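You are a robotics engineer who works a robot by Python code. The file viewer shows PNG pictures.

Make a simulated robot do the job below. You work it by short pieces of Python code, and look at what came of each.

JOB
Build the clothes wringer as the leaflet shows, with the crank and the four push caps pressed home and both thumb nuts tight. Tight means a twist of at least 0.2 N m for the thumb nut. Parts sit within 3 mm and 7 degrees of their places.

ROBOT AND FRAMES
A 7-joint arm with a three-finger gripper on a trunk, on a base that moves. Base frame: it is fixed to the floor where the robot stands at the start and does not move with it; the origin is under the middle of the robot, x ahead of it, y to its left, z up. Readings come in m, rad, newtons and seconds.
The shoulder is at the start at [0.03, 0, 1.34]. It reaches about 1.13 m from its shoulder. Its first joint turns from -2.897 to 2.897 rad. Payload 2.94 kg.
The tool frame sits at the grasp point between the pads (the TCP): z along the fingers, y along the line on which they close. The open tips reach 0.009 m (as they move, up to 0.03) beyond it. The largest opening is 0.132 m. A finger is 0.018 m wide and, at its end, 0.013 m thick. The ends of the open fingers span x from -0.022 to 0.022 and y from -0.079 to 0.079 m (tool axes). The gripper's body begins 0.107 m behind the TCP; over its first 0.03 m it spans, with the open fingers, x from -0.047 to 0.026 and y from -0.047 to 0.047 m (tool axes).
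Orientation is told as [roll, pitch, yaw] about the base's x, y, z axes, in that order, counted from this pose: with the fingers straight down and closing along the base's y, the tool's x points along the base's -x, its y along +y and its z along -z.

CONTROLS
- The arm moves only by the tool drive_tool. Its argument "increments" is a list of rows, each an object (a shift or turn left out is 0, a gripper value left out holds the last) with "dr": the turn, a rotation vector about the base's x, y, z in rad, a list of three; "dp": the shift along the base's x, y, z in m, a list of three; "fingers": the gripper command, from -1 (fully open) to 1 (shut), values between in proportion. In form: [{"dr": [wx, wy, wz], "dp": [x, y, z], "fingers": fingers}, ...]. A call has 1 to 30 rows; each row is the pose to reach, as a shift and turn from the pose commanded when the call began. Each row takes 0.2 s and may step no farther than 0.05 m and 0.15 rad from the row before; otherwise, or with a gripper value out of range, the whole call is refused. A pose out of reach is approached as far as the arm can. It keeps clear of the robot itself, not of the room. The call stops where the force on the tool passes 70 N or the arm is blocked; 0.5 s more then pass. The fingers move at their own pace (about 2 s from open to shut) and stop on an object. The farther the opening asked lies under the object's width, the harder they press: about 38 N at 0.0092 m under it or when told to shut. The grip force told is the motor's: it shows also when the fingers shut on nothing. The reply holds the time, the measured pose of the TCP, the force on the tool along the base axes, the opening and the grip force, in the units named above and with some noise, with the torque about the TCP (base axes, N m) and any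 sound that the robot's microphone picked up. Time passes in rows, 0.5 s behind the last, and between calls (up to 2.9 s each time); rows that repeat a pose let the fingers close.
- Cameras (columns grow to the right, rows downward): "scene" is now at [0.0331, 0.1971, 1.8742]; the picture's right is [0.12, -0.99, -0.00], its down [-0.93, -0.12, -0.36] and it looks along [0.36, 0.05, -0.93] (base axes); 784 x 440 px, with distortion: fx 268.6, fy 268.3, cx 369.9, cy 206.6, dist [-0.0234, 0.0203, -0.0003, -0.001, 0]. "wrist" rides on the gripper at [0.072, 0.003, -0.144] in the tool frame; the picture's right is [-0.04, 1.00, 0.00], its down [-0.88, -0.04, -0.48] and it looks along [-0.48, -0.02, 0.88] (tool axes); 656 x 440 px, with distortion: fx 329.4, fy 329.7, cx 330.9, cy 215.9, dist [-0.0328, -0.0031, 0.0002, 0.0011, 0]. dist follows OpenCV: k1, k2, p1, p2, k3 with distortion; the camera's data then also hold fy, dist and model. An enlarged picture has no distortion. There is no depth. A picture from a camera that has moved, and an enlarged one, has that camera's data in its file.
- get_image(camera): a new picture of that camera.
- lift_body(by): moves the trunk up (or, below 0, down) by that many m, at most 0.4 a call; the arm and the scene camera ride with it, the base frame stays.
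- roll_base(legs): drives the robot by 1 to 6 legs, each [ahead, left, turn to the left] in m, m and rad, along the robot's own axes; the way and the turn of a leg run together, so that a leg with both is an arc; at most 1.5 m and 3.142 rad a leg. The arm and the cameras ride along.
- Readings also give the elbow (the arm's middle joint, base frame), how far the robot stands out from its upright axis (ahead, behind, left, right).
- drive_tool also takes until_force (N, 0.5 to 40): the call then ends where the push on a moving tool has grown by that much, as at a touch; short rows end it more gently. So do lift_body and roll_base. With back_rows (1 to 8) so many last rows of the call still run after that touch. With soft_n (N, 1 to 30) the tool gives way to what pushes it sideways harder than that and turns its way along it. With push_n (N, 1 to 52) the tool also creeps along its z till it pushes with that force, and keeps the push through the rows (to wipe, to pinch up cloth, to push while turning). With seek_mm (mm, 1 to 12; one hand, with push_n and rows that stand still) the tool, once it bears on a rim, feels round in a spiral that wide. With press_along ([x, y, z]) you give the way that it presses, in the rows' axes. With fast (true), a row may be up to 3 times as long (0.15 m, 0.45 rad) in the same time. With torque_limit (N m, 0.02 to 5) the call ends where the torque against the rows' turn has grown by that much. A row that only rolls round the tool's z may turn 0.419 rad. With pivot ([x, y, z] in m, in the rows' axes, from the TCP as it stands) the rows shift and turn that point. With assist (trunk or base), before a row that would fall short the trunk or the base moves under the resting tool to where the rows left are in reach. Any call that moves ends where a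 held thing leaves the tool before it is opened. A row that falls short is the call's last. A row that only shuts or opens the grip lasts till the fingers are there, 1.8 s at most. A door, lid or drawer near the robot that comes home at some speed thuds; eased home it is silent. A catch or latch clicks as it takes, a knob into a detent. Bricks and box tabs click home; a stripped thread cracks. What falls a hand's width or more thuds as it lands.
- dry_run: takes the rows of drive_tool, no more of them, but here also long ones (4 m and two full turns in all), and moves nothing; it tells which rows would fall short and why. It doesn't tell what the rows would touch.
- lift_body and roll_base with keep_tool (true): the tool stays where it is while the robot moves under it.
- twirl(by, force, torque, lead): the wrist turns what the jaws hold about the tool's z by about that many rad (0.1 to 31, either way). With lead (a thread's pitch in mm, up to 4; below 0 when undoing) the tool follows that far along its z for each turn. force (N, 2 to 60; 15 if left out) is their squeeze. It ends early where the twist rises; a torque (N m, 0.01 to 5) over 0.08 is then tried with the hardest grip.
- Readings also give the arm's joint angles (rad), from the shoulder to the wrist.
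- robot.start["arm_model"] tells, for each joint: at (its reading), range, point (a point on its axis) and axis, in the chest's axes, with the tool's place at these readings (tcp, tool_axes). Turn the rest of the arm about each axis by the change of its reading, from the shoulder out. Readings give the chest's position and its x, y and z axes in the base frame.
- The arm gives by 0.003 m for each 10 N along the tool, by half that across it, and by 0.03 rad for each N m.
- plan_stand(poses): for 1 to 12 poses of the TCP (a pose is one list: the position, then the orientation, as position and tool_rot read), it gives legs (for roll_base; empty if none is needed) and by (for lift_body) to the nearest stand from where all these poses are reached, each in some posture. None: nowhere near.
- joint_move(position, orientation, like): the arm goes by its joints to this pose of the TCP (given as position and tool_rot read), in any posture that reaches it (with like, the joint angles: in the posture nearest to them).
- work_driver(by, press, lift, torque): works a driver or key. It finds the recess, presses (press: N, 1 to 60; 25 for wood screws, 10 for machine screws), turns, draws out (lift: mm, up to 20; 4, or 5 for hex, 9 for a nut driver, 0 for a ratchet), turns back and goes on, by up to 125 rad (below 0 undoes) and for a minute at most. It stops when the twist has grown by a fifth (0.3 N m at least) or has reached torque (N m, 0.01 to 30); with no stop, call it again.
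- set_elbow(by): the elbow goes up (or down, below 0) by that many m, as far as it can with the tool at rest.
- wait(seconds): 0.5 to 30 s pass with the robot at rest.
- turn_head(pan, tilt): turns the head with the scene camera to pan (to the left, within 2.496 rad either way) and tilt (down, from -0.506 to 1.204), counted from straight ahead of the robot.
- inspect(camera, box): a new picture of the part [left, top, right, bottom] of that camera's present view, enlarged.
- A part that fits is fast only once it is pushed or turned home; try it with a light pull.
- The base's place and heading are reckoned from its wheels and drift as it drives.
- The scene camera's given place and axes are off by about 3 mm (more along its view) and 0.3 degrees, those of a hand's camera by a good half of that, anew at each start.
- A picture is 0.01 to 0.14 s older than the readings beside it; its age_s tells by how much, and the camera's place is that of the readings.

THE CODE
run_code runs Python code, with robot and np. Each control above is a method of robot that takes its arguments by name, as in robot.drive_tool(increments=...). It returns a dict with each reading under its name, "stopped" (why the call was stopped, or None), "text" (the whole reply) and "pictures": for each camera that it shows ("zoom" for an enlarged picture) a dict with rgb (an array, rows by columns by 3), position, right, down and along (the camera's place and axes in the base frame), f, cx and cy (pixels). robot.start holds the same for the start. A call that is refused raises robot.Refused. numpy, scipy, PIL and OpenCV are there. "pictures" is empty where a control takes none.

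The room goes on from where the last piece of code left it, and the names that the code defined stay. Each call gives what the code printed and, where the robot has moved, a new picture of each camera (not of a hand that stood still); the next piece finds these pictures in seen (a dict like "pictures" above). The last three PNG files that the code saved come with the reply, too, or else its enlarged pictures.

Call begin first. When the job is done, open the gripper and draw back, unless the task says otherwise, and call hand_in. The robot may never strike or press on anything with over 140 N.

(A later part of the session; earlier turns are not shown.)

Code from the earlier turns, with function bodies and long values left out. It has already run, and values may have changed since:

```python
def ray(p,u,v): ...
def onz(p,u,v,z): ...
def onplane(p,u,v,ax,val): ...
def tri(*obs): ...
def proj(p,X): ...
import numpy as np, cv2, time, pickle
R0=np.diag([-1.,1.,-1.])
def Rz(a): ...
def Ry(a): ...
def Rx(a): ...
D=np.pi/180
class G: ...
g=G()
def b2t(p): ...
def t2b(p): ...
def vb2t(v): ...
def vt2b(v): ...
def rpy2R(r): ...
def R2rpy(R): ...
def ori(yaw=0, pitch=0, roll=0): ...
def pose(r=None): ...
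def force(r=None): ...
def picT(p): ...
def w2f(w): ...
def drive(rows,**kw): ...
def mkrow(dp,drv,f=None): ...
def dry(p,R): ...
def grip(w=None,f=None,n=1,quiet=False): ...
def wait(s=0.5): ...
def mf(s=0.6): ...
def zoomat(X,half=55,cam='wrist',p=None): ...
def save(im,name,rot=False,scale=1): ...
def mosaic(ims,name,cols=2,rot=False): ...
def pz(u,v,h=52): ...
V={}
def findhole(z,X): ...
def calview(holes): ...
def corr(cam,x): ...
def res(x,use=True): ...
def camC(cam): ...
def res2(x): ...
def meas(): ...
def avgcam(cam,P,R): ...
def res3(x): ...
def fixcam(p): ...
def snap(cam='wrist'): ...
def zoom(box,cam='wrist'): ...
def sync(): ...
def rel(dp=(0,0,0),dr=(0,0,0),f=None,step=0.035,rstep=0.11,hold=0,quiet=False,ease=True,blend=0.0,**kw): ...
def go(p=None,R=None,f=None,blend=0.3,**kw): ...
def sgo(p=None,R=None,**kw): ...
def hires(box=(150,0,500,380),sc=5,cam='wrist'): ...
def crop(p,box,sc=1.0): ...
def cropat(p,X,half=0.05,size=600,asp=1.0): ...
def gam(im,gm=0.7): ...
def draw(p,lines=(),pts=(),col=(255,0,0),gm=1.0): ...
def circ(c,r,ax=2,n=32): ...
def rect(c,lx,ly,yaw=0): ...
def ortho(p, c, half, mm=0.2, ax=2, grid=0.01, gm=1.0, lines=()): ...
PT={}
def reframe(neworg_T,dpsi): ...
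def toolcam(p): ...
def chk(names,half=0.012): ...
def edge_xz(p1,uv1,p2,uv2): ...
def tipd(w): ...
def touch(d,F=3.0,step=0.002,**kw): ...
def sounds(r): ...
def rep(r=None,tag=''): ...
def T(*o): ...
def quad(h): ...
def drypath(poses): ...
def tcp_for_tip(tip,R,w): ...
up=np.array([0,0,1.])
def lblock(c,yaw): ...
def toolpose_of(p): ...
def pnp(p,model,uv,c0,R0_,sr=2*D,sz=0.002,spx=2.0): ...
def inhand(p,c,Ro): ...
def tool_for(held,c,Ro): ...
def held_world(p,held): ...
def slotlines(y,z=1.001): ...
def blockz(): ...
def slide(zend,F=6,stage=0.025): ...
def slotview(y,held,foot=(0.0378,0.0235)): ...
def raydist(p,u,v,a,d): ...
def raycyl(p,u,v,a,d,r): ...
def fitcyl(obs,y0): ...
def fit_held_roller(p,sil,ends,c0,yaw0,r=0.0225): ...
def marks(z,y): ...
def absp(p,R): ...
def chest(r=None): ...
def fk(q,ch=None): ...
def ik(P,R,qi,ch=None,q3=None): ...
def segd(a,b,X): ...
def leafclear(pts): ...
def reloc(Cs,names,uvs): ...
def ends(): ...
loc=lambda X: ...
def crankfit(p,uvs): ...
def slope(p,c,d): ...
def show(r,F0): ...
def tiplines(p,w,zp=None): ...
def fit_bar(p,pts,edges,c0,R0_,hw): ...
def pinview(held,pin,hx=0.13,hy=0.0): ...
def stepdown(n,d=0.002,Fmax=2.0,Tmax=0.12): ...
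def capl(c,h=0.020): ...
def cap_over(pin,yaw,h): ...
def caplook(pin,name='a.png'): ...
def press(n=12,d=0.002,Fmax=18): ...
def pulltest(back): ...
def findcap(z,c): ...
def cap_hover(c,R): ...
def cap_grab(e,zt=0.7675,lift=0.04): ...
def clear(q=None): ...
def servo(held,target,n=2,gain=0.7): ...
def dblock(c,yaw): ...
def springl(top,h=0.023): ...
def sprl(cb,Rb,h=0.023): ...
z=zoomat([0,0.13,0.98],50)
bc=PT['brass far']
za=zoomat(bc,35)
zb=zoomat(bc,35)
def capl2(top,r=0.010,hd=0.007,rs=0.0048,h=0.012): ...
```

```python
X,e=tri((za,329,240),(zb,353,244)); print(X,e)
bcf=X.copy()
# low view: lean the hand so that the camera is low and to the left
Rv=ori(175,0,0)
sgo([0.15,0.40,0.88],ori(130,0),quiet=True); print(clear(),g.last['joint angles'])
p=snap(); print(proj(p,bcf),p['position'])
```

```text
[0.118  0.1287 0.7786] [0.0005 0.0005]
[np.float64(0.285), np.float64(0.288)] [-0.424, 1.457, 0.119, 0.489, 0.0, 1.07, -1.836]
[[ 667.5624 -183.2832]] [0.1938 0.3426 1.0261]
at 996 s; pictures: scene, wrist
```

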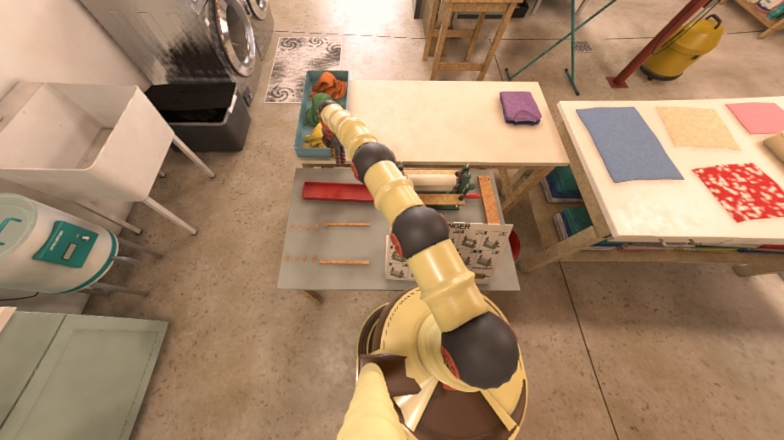

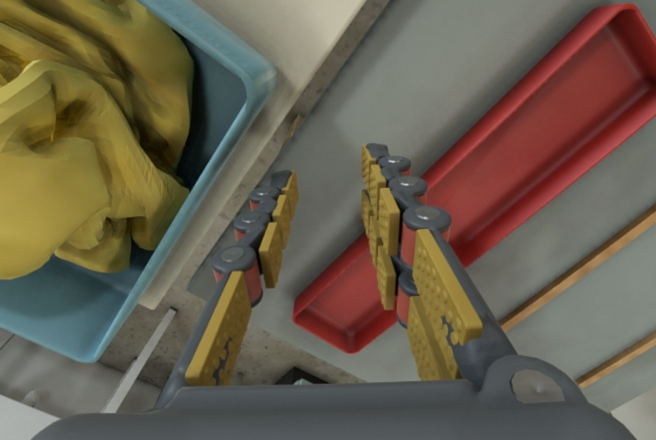

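```python
rep()
sgo([0.10,0.34,0.90],ori(150,0),quiet=True)
Rv=Rx(-22*D)@ori(175,0)
sgo([0.085,0.33,0.86],Rv); print(clear(),g.last['joint angles'])
p=snap(); print(proj(p,bcf),p['position'])
zc=zoomat(bcf-[0,0,0.008],30); V['J3']=zc
mosaic([gam(zc['rgb'],0.7),draw(zc,capl2(bcf,h=0.0186),gm=0.7)],'a.png')
```

```text
t=996.3 p [150.6 400.2 881.2] rpy [  0.    0.  130.1] F [-0.5 -0.7  0. ] T [ 0.02 -0.    0.04] w 36.0 f 0.1  
 t=1000.6 p [ 83.9 331.5 860.3] rpy [ 21.9   2.  175.5] F [ 0.3 -0.1 -0.9] T [ 0.02 -0.01  0.  ] w 36.0 f 0.2  
[np.float64(0.308), np.float64(0.282)] [-0.496, 1.312, 0.297, 0.646, -0.377, 1.1, -2.34]
[[511.5896  66.2381]] [0.1554 0.3756 0.9983]
at 1001 s; pictures: scene, wrist, a.png
```

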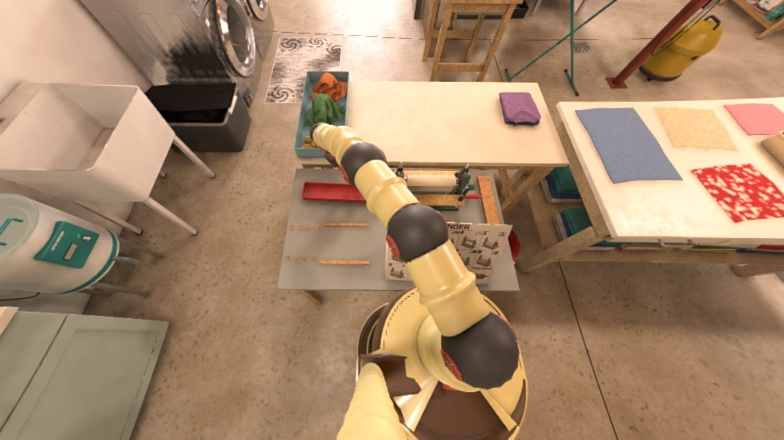

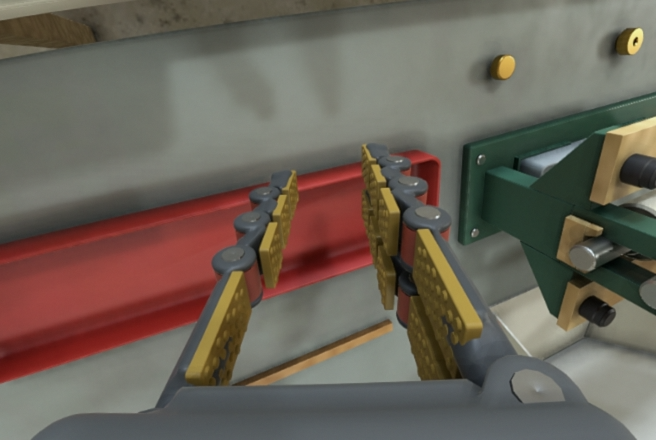

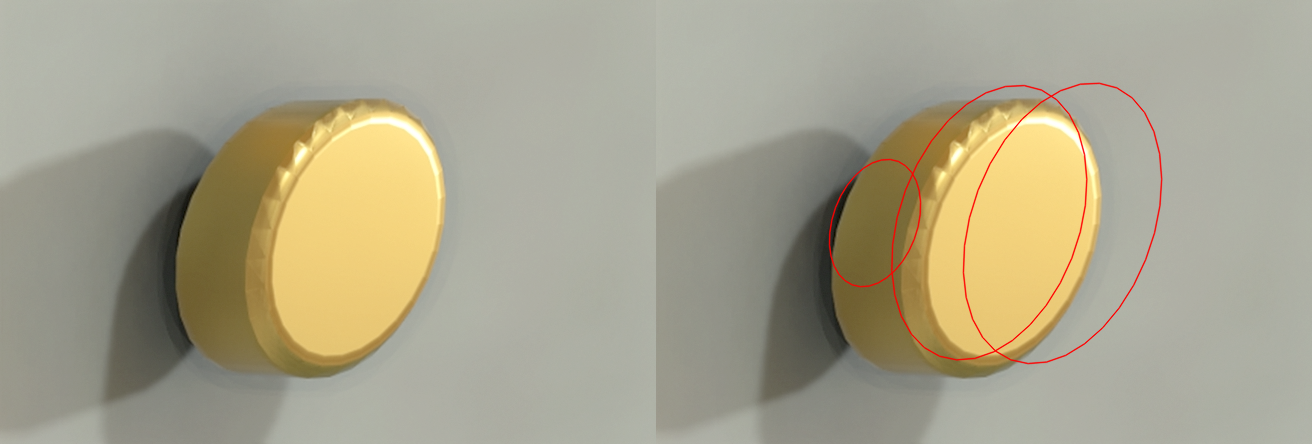

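```python
for obs in [((za,329,240),(zb,353,244),(zc,357,239)),((za,329,240),(zc,357,239)),((zb,353,244),(zc,357,239))]:
    print(tri(*obs))
for zz in (za,zb,zc): print(zz['position'],zz['f'],zz['cx'],zz['cy'])
X,_=tri((za,329,240),(zc,357,239))
def capl2(top,r=0.010,hd=0.008,rs=0.0048,h=0.013):
    t=np.array(top,float); return [circ(t,r-0.001),circ(t-0.001*up,r),circ(t-hd*up,r),circ(t-h*up,rs)]
mosaic([draw(q,capl2(X),gm=0.7) for q in (za,zb,zc)],'a.png')
```

```text
(array([0.1165, 0.1283, 0.7744]), array([0.0008, 0.001 , 0.0007]))
(array([0.1165, 0.129 , 0.7745]), array([0.0005, 0.0005]))
(array([0.1163, 0.127 , 0.7728]), array([0.0005, 0.0005]))
[0.2315 0.1209 1.0942] 3082.2 270.8 712.6
[0.2311 0.2083 1.0229] 3048.1 -723.9 570.0
[0.1554 0.3756 0.9983] 3432.3 -1506.6 1810.4
at 1001 s; pictures: a.png
```

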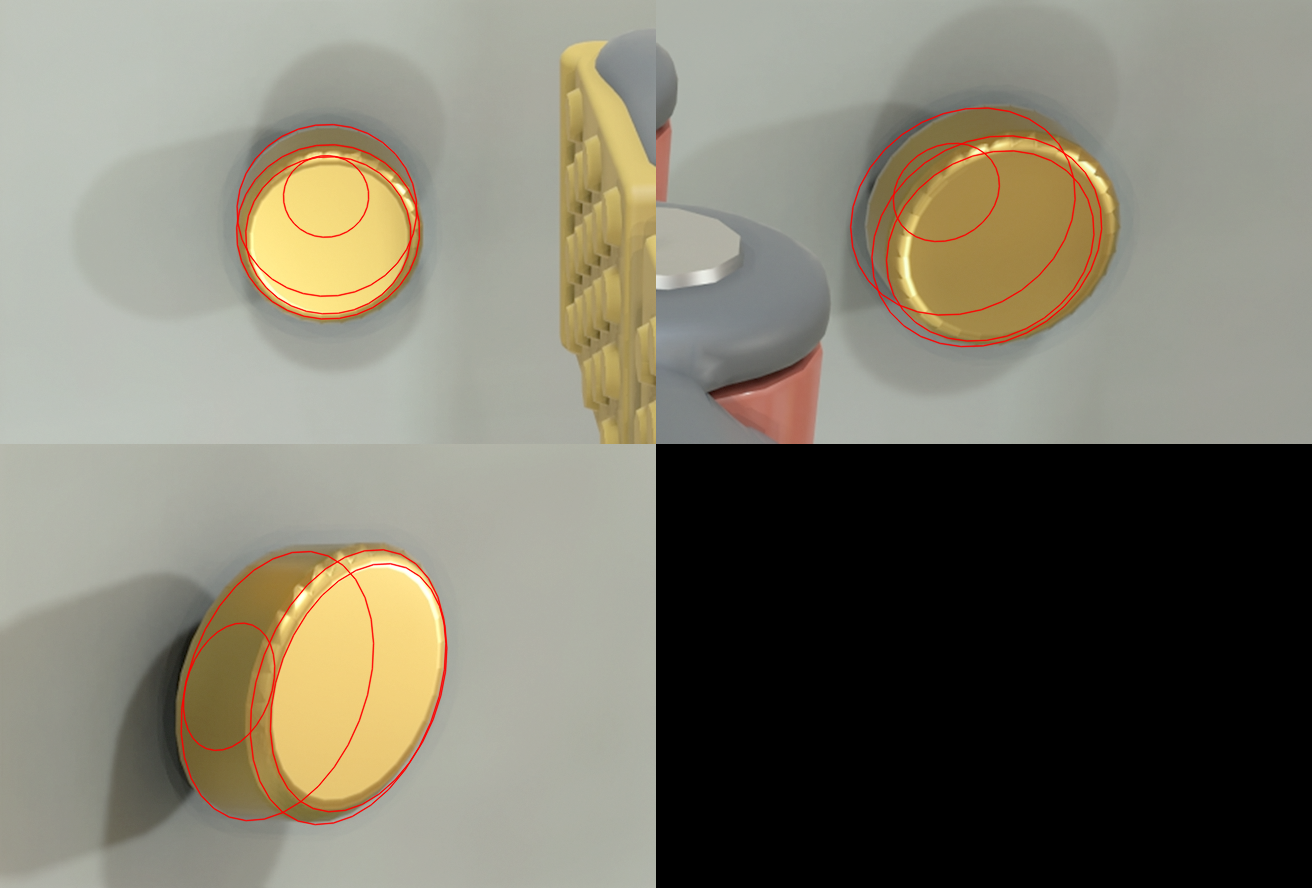

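```python
bcf=np.array([0.1165,0.1285,0.7737])
Rg=ori(175,0)
sgo([0.135,0.25,0.93],Rg,quiet=True)
sgo([0.135,0.1285,0.93],Rg,quiet=True)
r=go([bcf[0],bcf[1],0.89],Rg,step=0.008,ease=False,until_force=4,quiet=True)
r=go([bcf[0],bcf[1],0.818],Rg,step=0.005,ease=False,until_force=3); print(clear())
z=zoomat(bcf,55); V['J4']=z; P,R=toolpose_of(z); print(P)
save(draw(draw(z,capl2(bcf),col=(0,0,255),gm=0.8),tiplines(z,0.036,0.773)),'a.png',scale=1.2)
```

```text
t=1009.6 p [116.2 130.3 817.8] rpy [ -0.1   0.1 175. ] F [ 0.7 -0.9 -0.5] T [0.03 0.01 0.01] w 36.0 f 0.0  
[np.float64(0.307), np.float64(0.093)]
[0.117  0.1297 0.8184]
at 1010 s; pictures: scene, wrist, a.png
```

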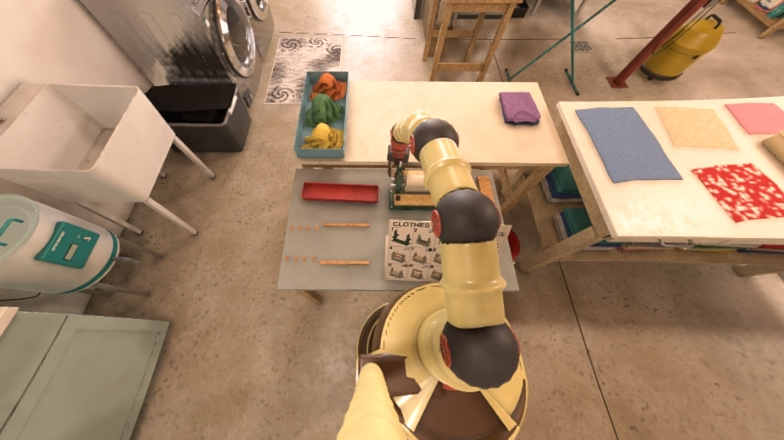

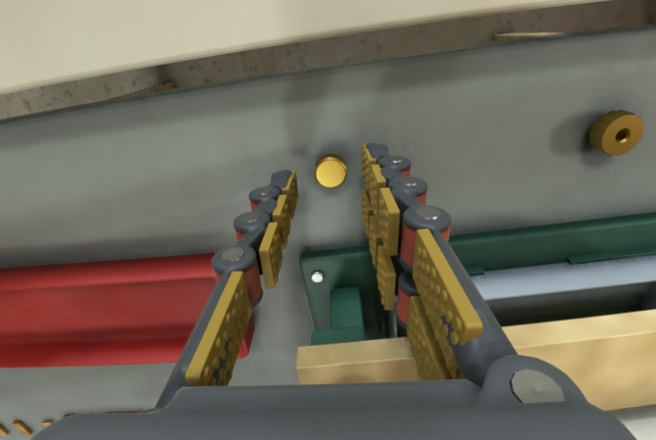

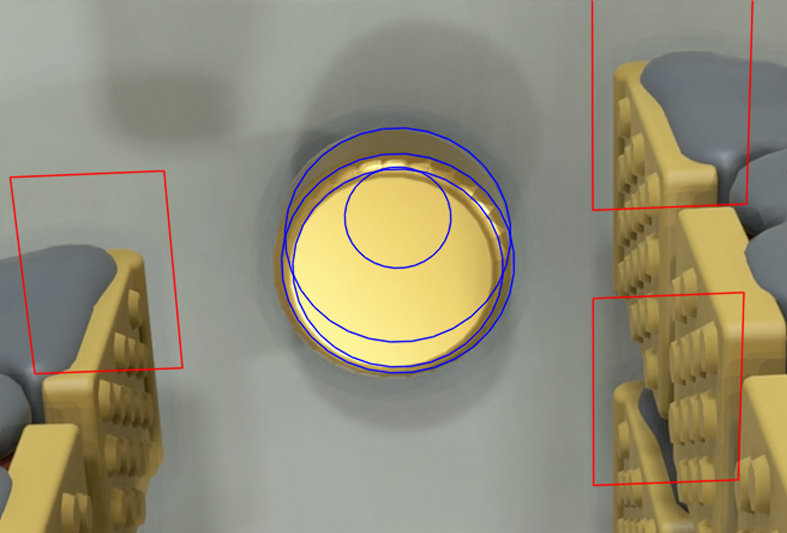

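```python
c=onz(z,393/1.2,271/1.2,0.7737); print(c)
r=rel([c[0]-P[0],c[1]-P[1],0.7980-P[2]],step=0.004,ease=False,until_force=3); print(clear())
print(toolpose_of(snap())[0])
grip(0.014,n=2)
z0=zoomat(c,55)
P,R=toolpose_of(z0); print(P)
held=(R.T@(c-P),R0.copy()); print(held[0])
rel([0,0,0.03],step=0.008,ease=False,until_force=4)
z=zoomat(c+[0,0,0.03],55); V['J5']=z
def capw(ct,Rb,r=0.010,hd=0.008,rs=0.0048,h=0.013):
    a=np.linspace(0,2*np.pi,33); o=[]
    for rr,hh in [(r-0.0012,0),(r,-0.0012),(r,-hd),(rs,-h)]:
        o.append(ct+(np.stack([rr*np.cos(a),rr*np.sin(a),hh+0*a],1))@Rb.T)
    return o
cb,Rb=held_world(z,held)
mosaic([draw(z0,capw(c,np.eye(3)),col=(0,0,255),gm=0.8),draw(z,capw(cb,Rb),col=(0,0,255),gm=0.8)],'a.png')
```

```text
[0.1164 0.1289 0.7737]
 t=1011.3 p [116.9 127.7 798.1] rpy [ -0.1  -0.1 175. ] F [0.3 0.4 0.5] T [-0.02 -0.03  0.03] w 36.0 f 0.0  
[np.float64(0.296), np.float64(0.094)]
[0.1167 0.1273 0.7986]
 t=1012.4 p [116.9 127.5 798. ] rpy [  0.   0. 175.] F [0.2 0.9 0.1] T [-0.   -0.03  0.01] w 19.5 f 15.9  mean force: [-0.25, 0.08, 0.09]
[0.1168 0.1271 0.7985]
[-0.0005 -0.0017  0.0248]
 t=1014.1 p [115.7 127.2 826.5] rpy [  0.   0. 175.] F [-0.7 -0.6 -0.4] T [0.   0.02 0.01] w 19.5 f 16.2
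at 1014 s; pictures: scene, wrist, a.png
```

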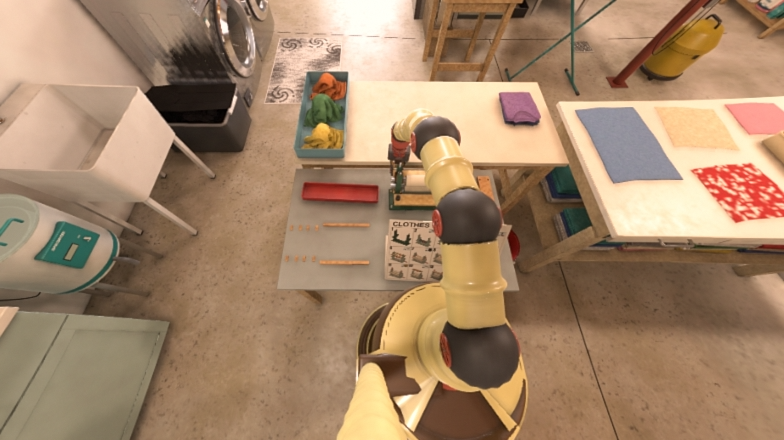

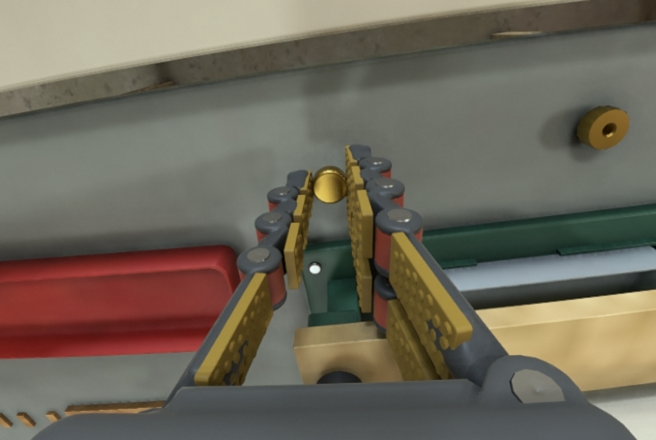

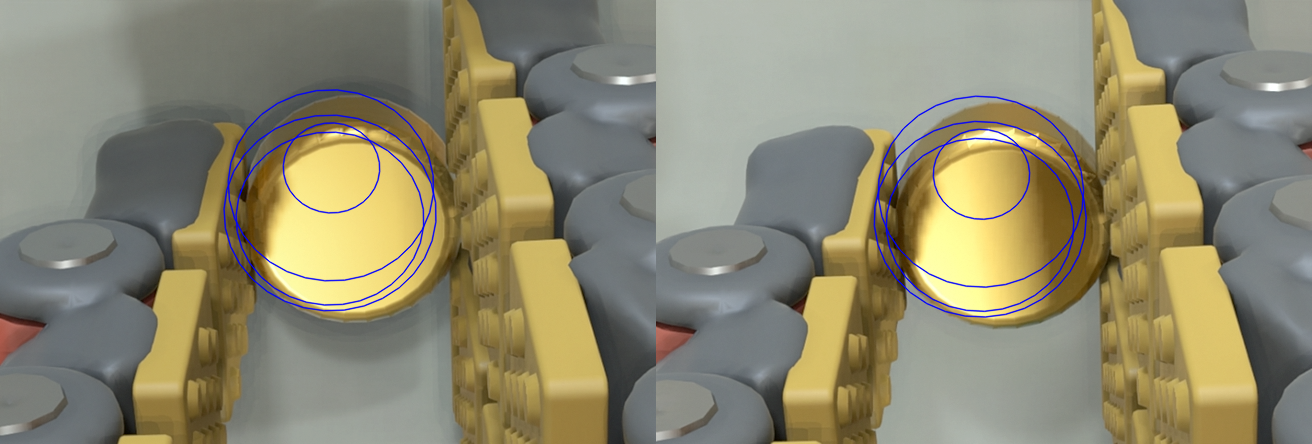

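```python
def capfit(z,uv,tz):
    P,R=toolpose_of(z); o,d=ray(z,*uv); t=(tz-(o-P)@R[:,2])/(d@R[:,2]); return R.T@(o+t*d-P)
h=capfit(z,(1000-656,229),0.0248); print(h)
held=(h,R0.copy())
r=rel([0.012,0,0.11],step=0.015,ease=False,until_force=5,quiet=True)
sgo([0.135,0.13,1.10],ori(175,0),quiet=True)
sgo([0.11,0.13,1.11],ori(90,0),quiet=True)
sgo([0.0,0.13,1.10],ori(0,0),quiet=True)
sgo([-0.002,0.1295,1.055],ori(0,0))
z=zoomat([0,0.13,1.012],65); V['J6']=z
cb,Rb=held_world(z,held); print(cb)
save(draw(draw(z,slotlines(0.13),gm=0.7),capw(cb,Rb,r=0.01025),col=(0,0,255)),'a.png',scale=1.5)
```

```text
[-0.0009  0.0002  0.0248]
 t=1029.1 p [  -2.9  128.2 1056.6] rpy [-0.1  0.1  0.2] F [ 0.6 -0.6 -0.1] T [-0.01 -0.01  0.02] w 19.5 f 16.2  
[-0.0022  0.1285  1.0321]
at 1029 s; pictures: scene, wrist, a.png
```

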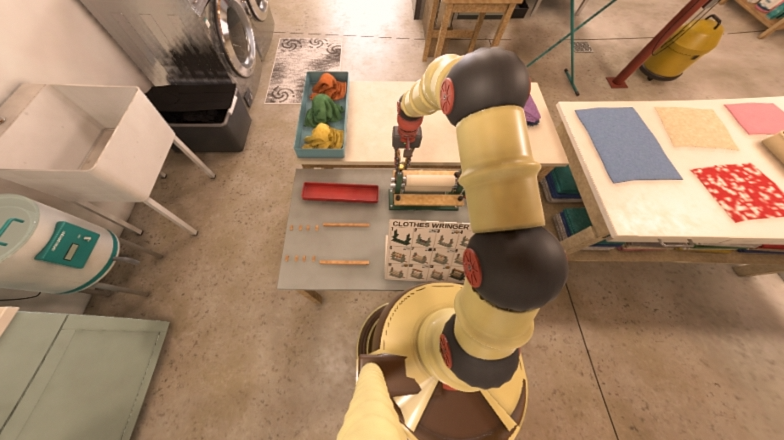

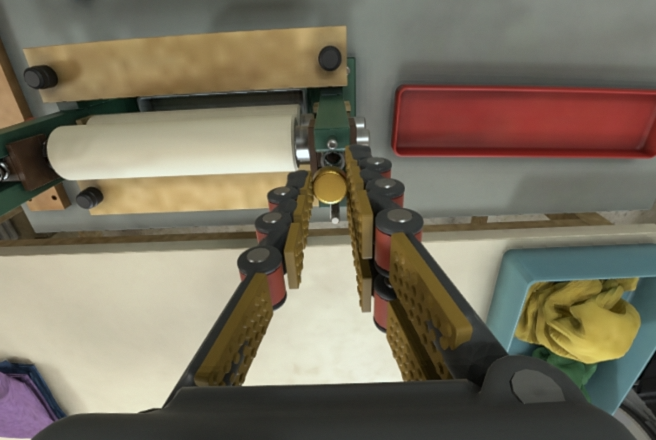

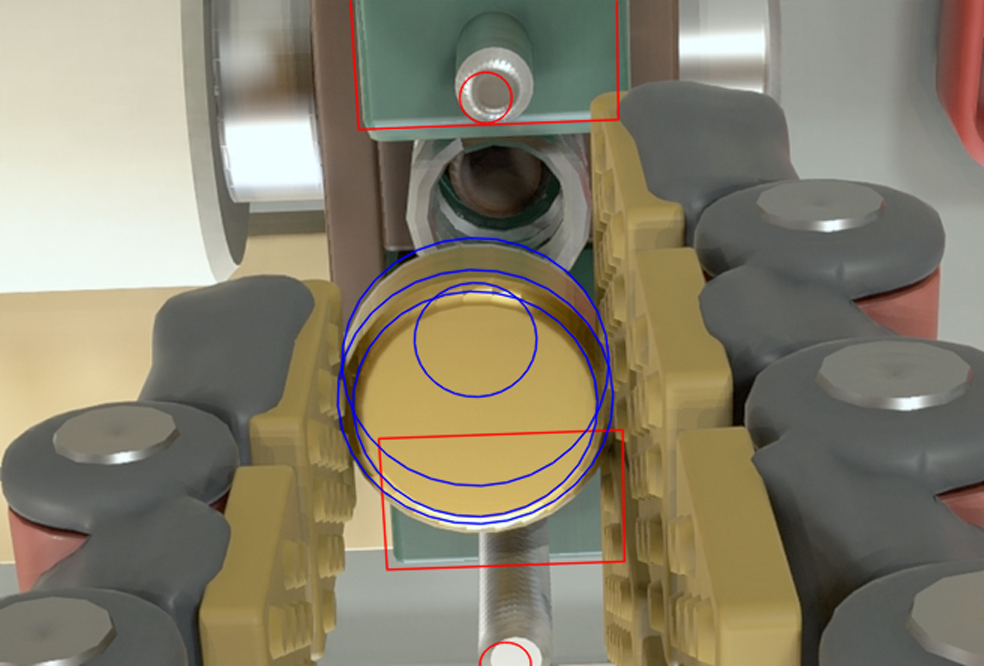

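```python
h=capfit(z,(478/1.5,411/1.5),0.0248); print(h); held=(h,R0.copy())
F0=mf()
r=rel([0.0004,0.0016,-0.0205],step=0.003,ease=False,until_force=2.5)
z=zoomat([0,0.13,1.005],55); V['J7']=z
cb,Rb=held_world(z,held); print(cb)
save(draw(draw(z,slotlines(0.13),gm=0.7),capw(cb,Rb,r=0.01025),col=(0,0,255)),'a.png',scale=1.5)
```

```text
[-0.0013  0.0005  0.0248]
 t=1031.5 p [  -0.3  130.8 1034.9] rpy [-0.2  0.1 -0.2] F [ 1.3  0.6 -1.2] T [-0.02 -0.02 -0.01] w 19.5 f 16.2  
[0.0007 0.1307 1.0112]
at 1032 s; pictures: scene, wrist, a.png
```

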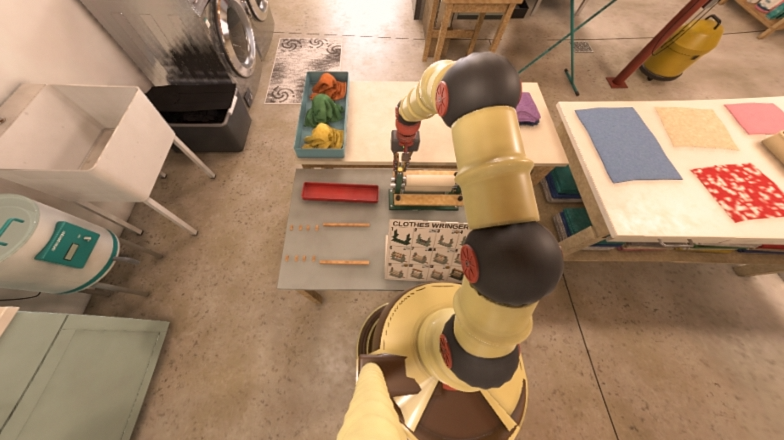

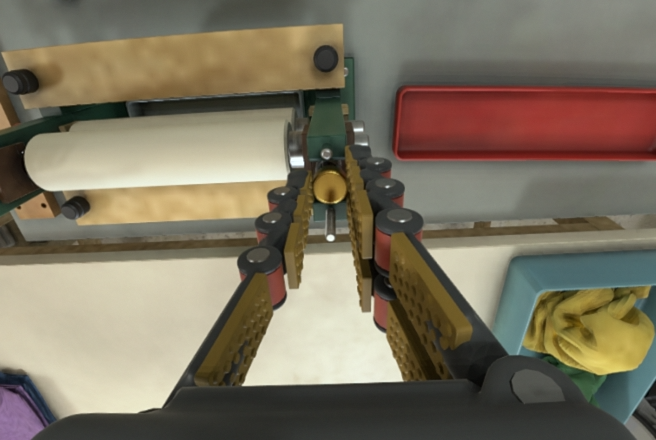

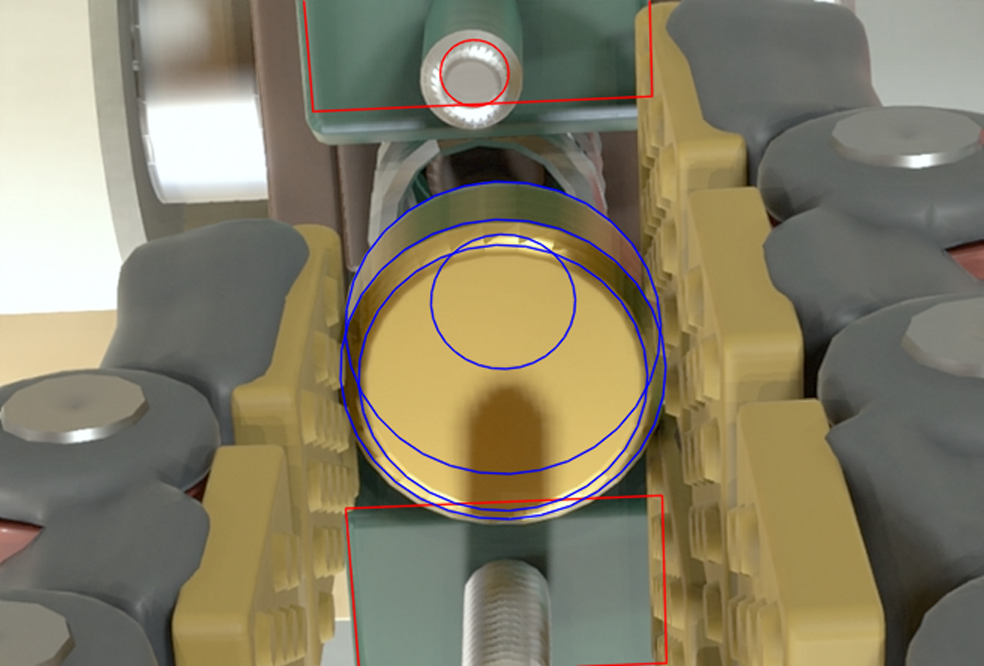

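```python
F0=mf()
r=rel([-0.001,-0.001,-0.002],hold=2,quiet=True); show(r,F0)
print(held_world(snap(),held)[0])
stepdown(6,d=0.001,Fmax=1.2)
z=zoomat([0,0.13,1.003],55); V['J8']=z
cb,Rb=held_world(z,held); print(cb)
save(draw(draw(z,slotlines(0.13),gm=0.7),capw(cb,Rb,r=0.01025),col=(0,0,255)),'a.png',scale=1.5)
```

```text
[  -2.6  128.4 1033.8] [0.1 0.3 0. ] [-0.   -0.02  0.02] 0.0195 []
[-0.0011  0.1291  1.0087]
[  -1.4  129.5 1033. ] [-0.2  0.2  0.1] [-0.01 -0.01  0.03] 0.0195 []
[  -2.3  128.2 1032. ] [-0.1 -0.3 -0.2] [-0.01 -0.01  0.  ] 0.0195 []
[  -1.3  129.2 1031.4] [ 0.2 -0.1  0. ] [0.   0.01 0.01] 0.0195 []
[  -1.2  130.1 1030. ] [-0.2  0.   0.4] [ 0.03 -0.01  0.02] 0.0195 []
[  -1.6  130.1 1030. ] [ 0.5 -0.5  2.1] [ 0.02 -0.05  0.  ] 0.0195 []
[-0.0004  0.1304  1.0055]
at 1036 s; pictures: scene, wrist, a.png
```

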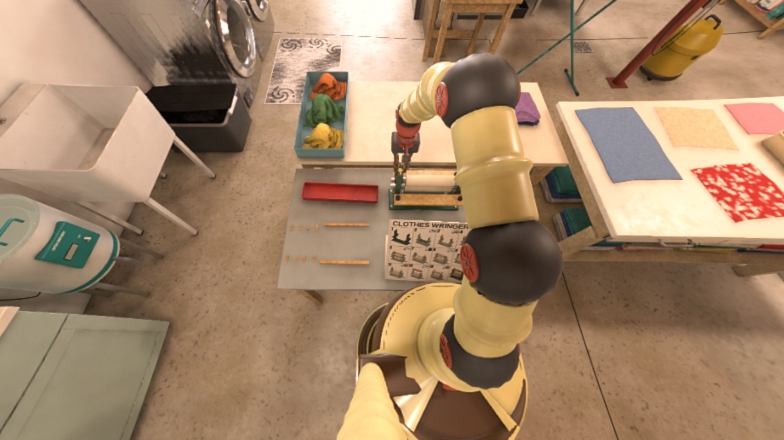

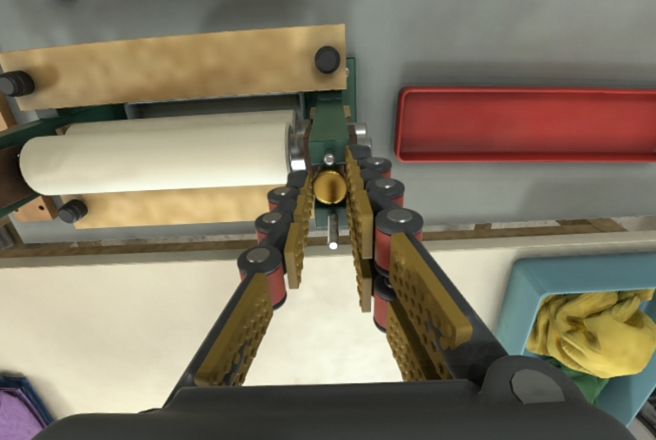

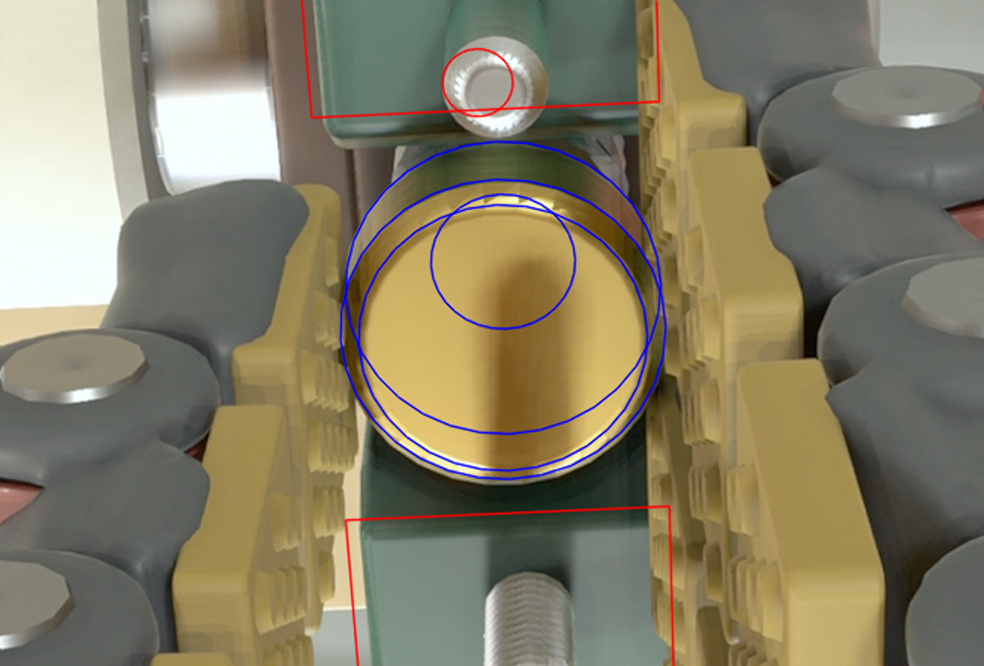

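```python
r=rel([0,0.0002,0.0004],hold=2,quiet=True); show(r,F0)
grip(0.028,n=2)
z1=zoomat([0,0.13,0.998],50)
r=rel([0,0,0.045],step=0.008,ease=False,until_force=5,quiet=True)
sgo([0.072,0.127,1.08],ori(0,0,0),quiet=True)
z2=zoomat([0,0.13,0.995],45); V['J9']=z2
sgo([0.06,0.0,1.09],ori(0,0,0),quiet=True)
z3=zoomat([0,0.13,0.99],45); V['J10']=z3
ct=np.array([-0.0008,0.1297,0.9985])
mosaic([gam(z1['rgb'],0.7),draw(z2,capw(ct,np.eye(3)),col=(0,0,255),gm=0.7),gam(z3['rgb'],0.7),draw(draw(z3,slotlines(0.13),gm=0.7),capw(ct,np.eye(3)),col=(0,0,255))],'a.png')
```

```text
[  -1.7  130.2 1030. ] [ 1.1 -0.7  2.3] [ 0.03 -0.08 -0.05] 0.0195 []
 t=1038.2 p [  -1.7  130.2 1029.7] rpy [-0.2 -0.1 -0.4] F [-0.1 -0.6  2.2] T [ 0.06 -0.03  0.  ] w 27.4 f 0.1  mean force: [0.23, -0.39, 2.6]
at 1045 s; pictures: scene, wrist, a.png
```

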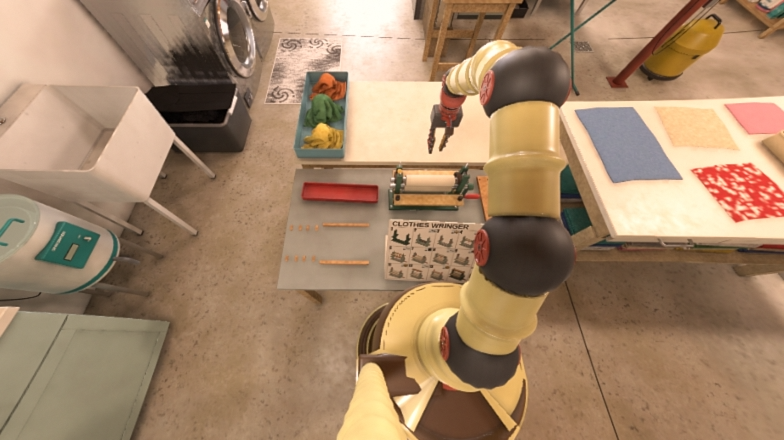

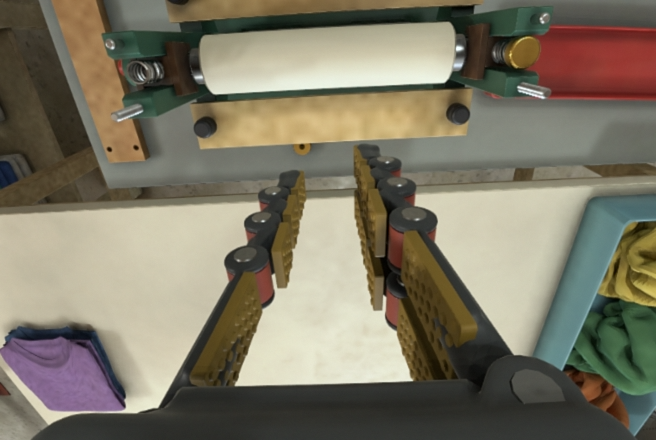

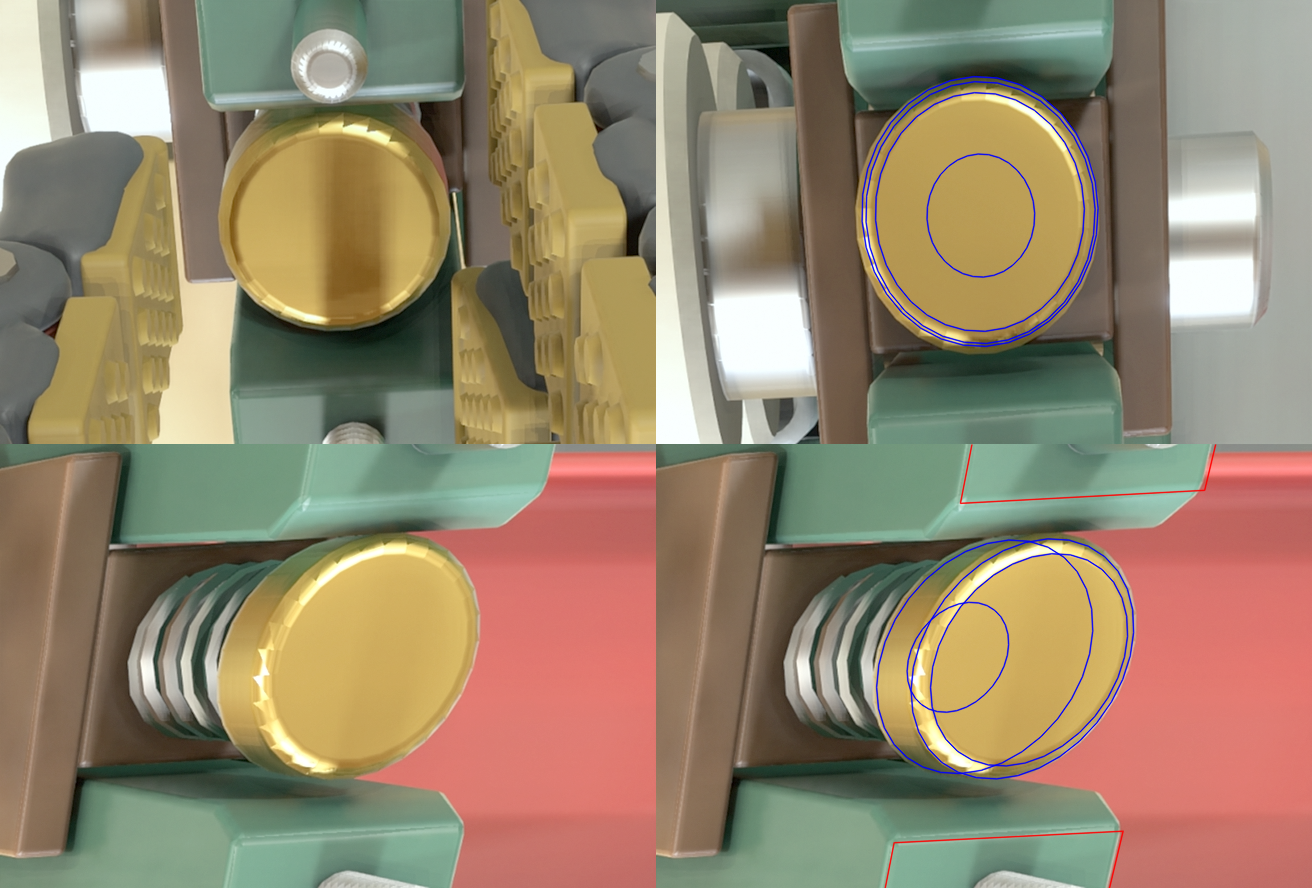

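```python
sgo([0.072,-0.133,1.08],ori(0,0,0),quiet=True)
z=zoomat([0,-0.13,0.98],50); V['K0']=z
save(ortho(z,[0,-0.13,0.990],0.022,mm=0.06,grid=0.005,gm=0.7) ,'a.png')
print(PT['cap near'])
sgo([-0.05,-0.16,1.11],ori(-45,0,0),f=w2f(0.036),quiet=True)
sgo([-0.137,-0.18,1.10],ori(-90,0,0),quiet=True)
sgo([-0.137,-0.18,0.96],ori(-90,0,0)); print(clear())
z=zoomat([-0.137,-0.162,0.7737],50); V['K3']=z
save(draw(z,capl2([-0.137,-0.162,0.7737]),gm=0.8),'b.png')
```

```text
[-0.1281 -0.2212  0.7764]
 t=1053.5 p [-135.4 -180.7  961.5] rpy [ -0.1   0.3 -90. ] F [0.1 0.3 0. ] T [-0.02 -0.01  0.02] w 36.5 f 0.1  
[np.float64(0.162), np.float64(0.199)]
at 1053 s; pictures: scene, wrist, a.png, b.png
```

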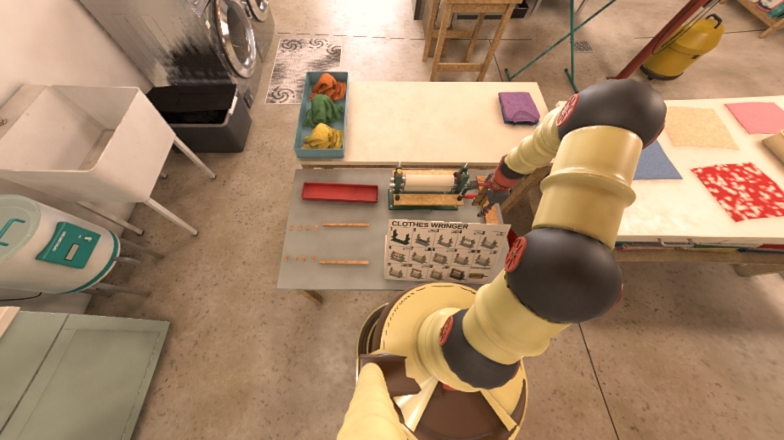

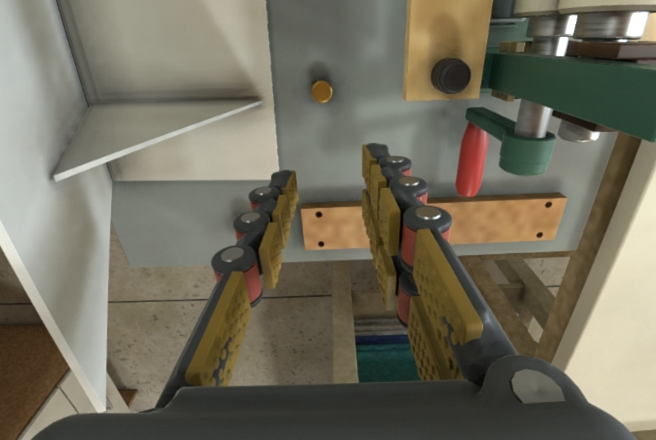

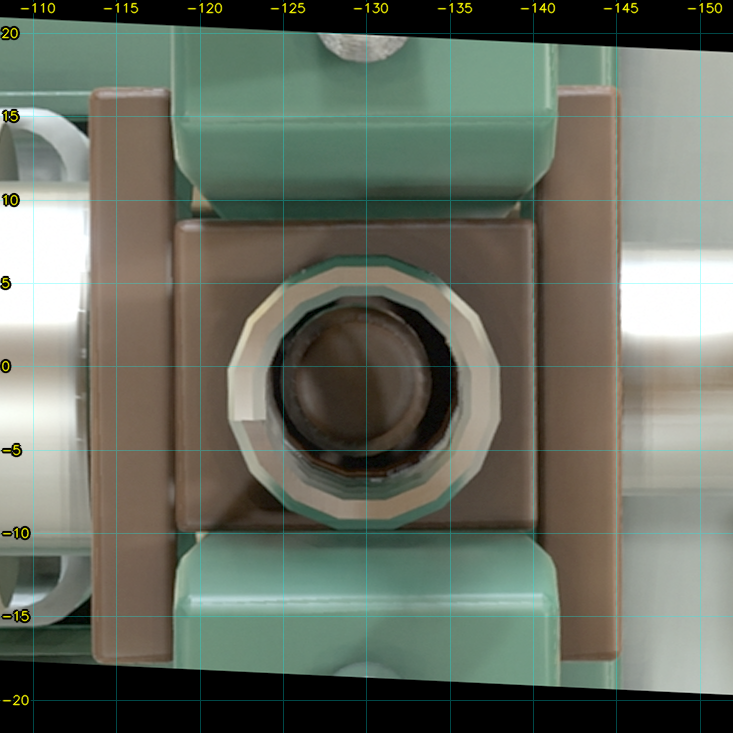

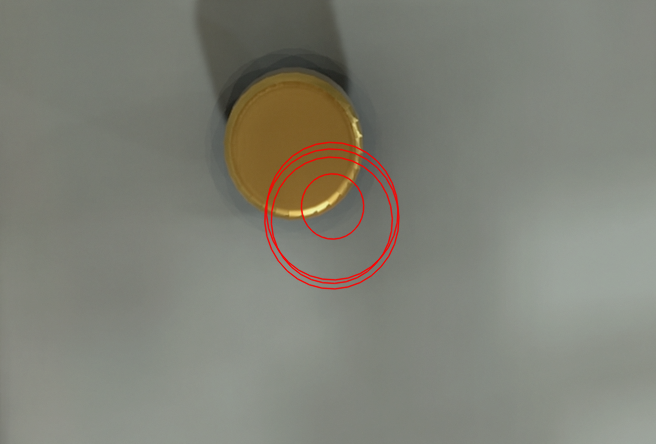

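```python
c=onz(z,294,148,0.7737); print(c)
Rg=ori(-90,0)
sgo([c[0],c[1],0.94],Rg,quiet=True); print(clear())
r=go([c[0],c[1],0.88],Rg,step=0.008,ease=False,until_force=4,quiet=True); print(clear(),r['stopped'])
if clear()[0]>0.095 and not r['stopped']:
    r=go([c[0],c[1],0.818],Rg,step=0.005,ease=False,until_force=3); print(clear())
z=zoomat(c,55); V['K4']=z; P,R=toolpose_of(z); print(P)
save(draw(draw(z,capl2(c),col=(0,0,255),gm=0.8),tiplines(z,0.036,0.773)),'a.png',scale=1.2)
```

```text
[-0.142  -0.1516  0.7737]
[np.float64(0.141), np.float64(0.182)]
[np.float64(0.104), np.float64(0.144)] None
 t=1060.3 p [-142.6 -149.8  816.7] rpy [ -0.1  -0.3 -89.9] F [0.1 0.6 0.1] T [-0.04  0.01  0.01] w 36.5 f 0.0  
[np.float64(0.094), np.float64(0.128)]
[-0.142  -0.15    0.8175]
at 1060 s; pictures: scene, wrist, a.png
```

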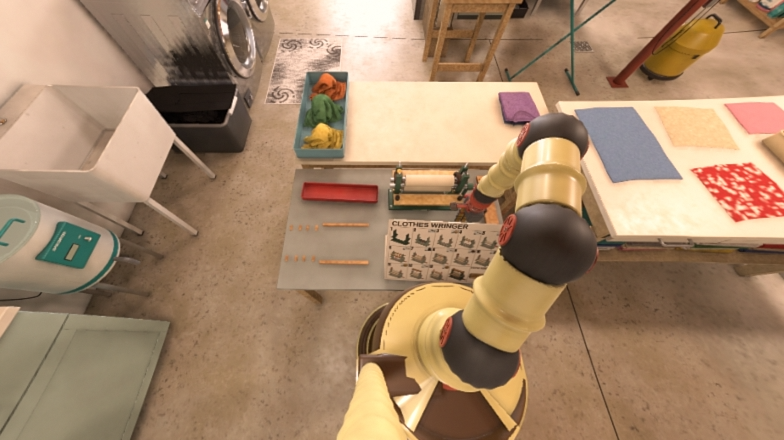

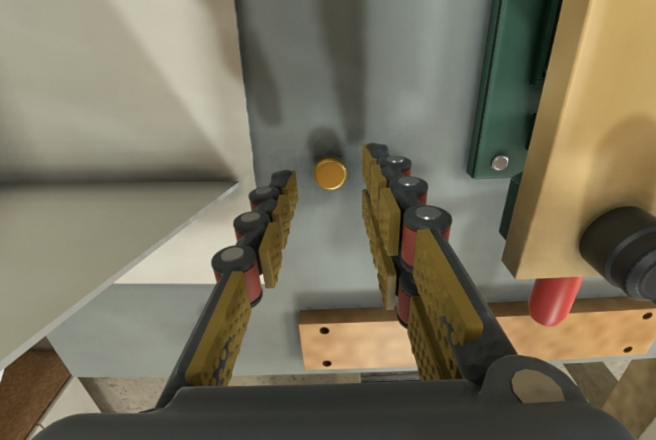

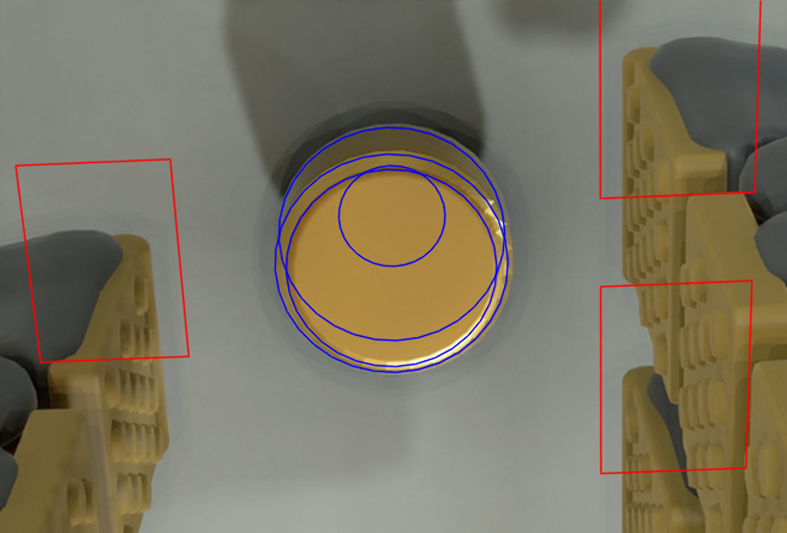

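```python
c=onz(z,394/1.2,268/1.2,0.7737); print(c)
r=rel([c[0]-P[0],c[1]-P[1]+0.0004,0.7982-P[2]],step=0.004,ease=False,until_force=3); print(clear())
P=toolpose_of(snap())[0]; print(P)
grip(0.014,n=2)
z0=zoomat(c,55)
P,R=toolpose_of(z0); print(P)
held=(R.T@(c-P),R0.copy()); print(held[0])
rel([0,0,0.03],step=0.008,ease=False,until_force=4)
z=zoomat(c+[0,0,0.03],55); V['K5']=z
cb,Rb=held_world(z,held)
save(draw(z,capw(cb,Rb,r=0.01015),col=(0,0,255),gm=0.8),'a.png',scale=1.5)
```

```text
[-0.1417 -0.1515  0.7737]
 t=1061.8 p [-141.5 -152.1  798.4] rpy [ -0.1  -0.3 -89.9] F [-0.3  0.5  0. ] T [-0.01  0.01  0.  ] w 36.5 f 0.1  
[np.float64(0.093), np.float64(0.129)]
[-0.1414 -0.1524  0.7989]
 t=1062.9 p [-141.7 -152.   798.5] rpy [  0.    0.1 -89.9] F [-1.3 -0.6 -0.7] T [-0.02  0.05  0.03] w 19.4 f 18.4  mean force: [-0.05, 0.07, 0.11]
[-0.1417 -0.1517  0.799 ]
[0.0001 0.0001 0.0253]
 t=1064.5 p [-141.5 -151.3  828.9] rpy [  0.    0.1 -89.9] F [ 0.   0.7 -0.6] T [0.04 0.   0.02] w 19.4 f 18.6
at 1065 s; pictures: scene, wrist, a.png
```

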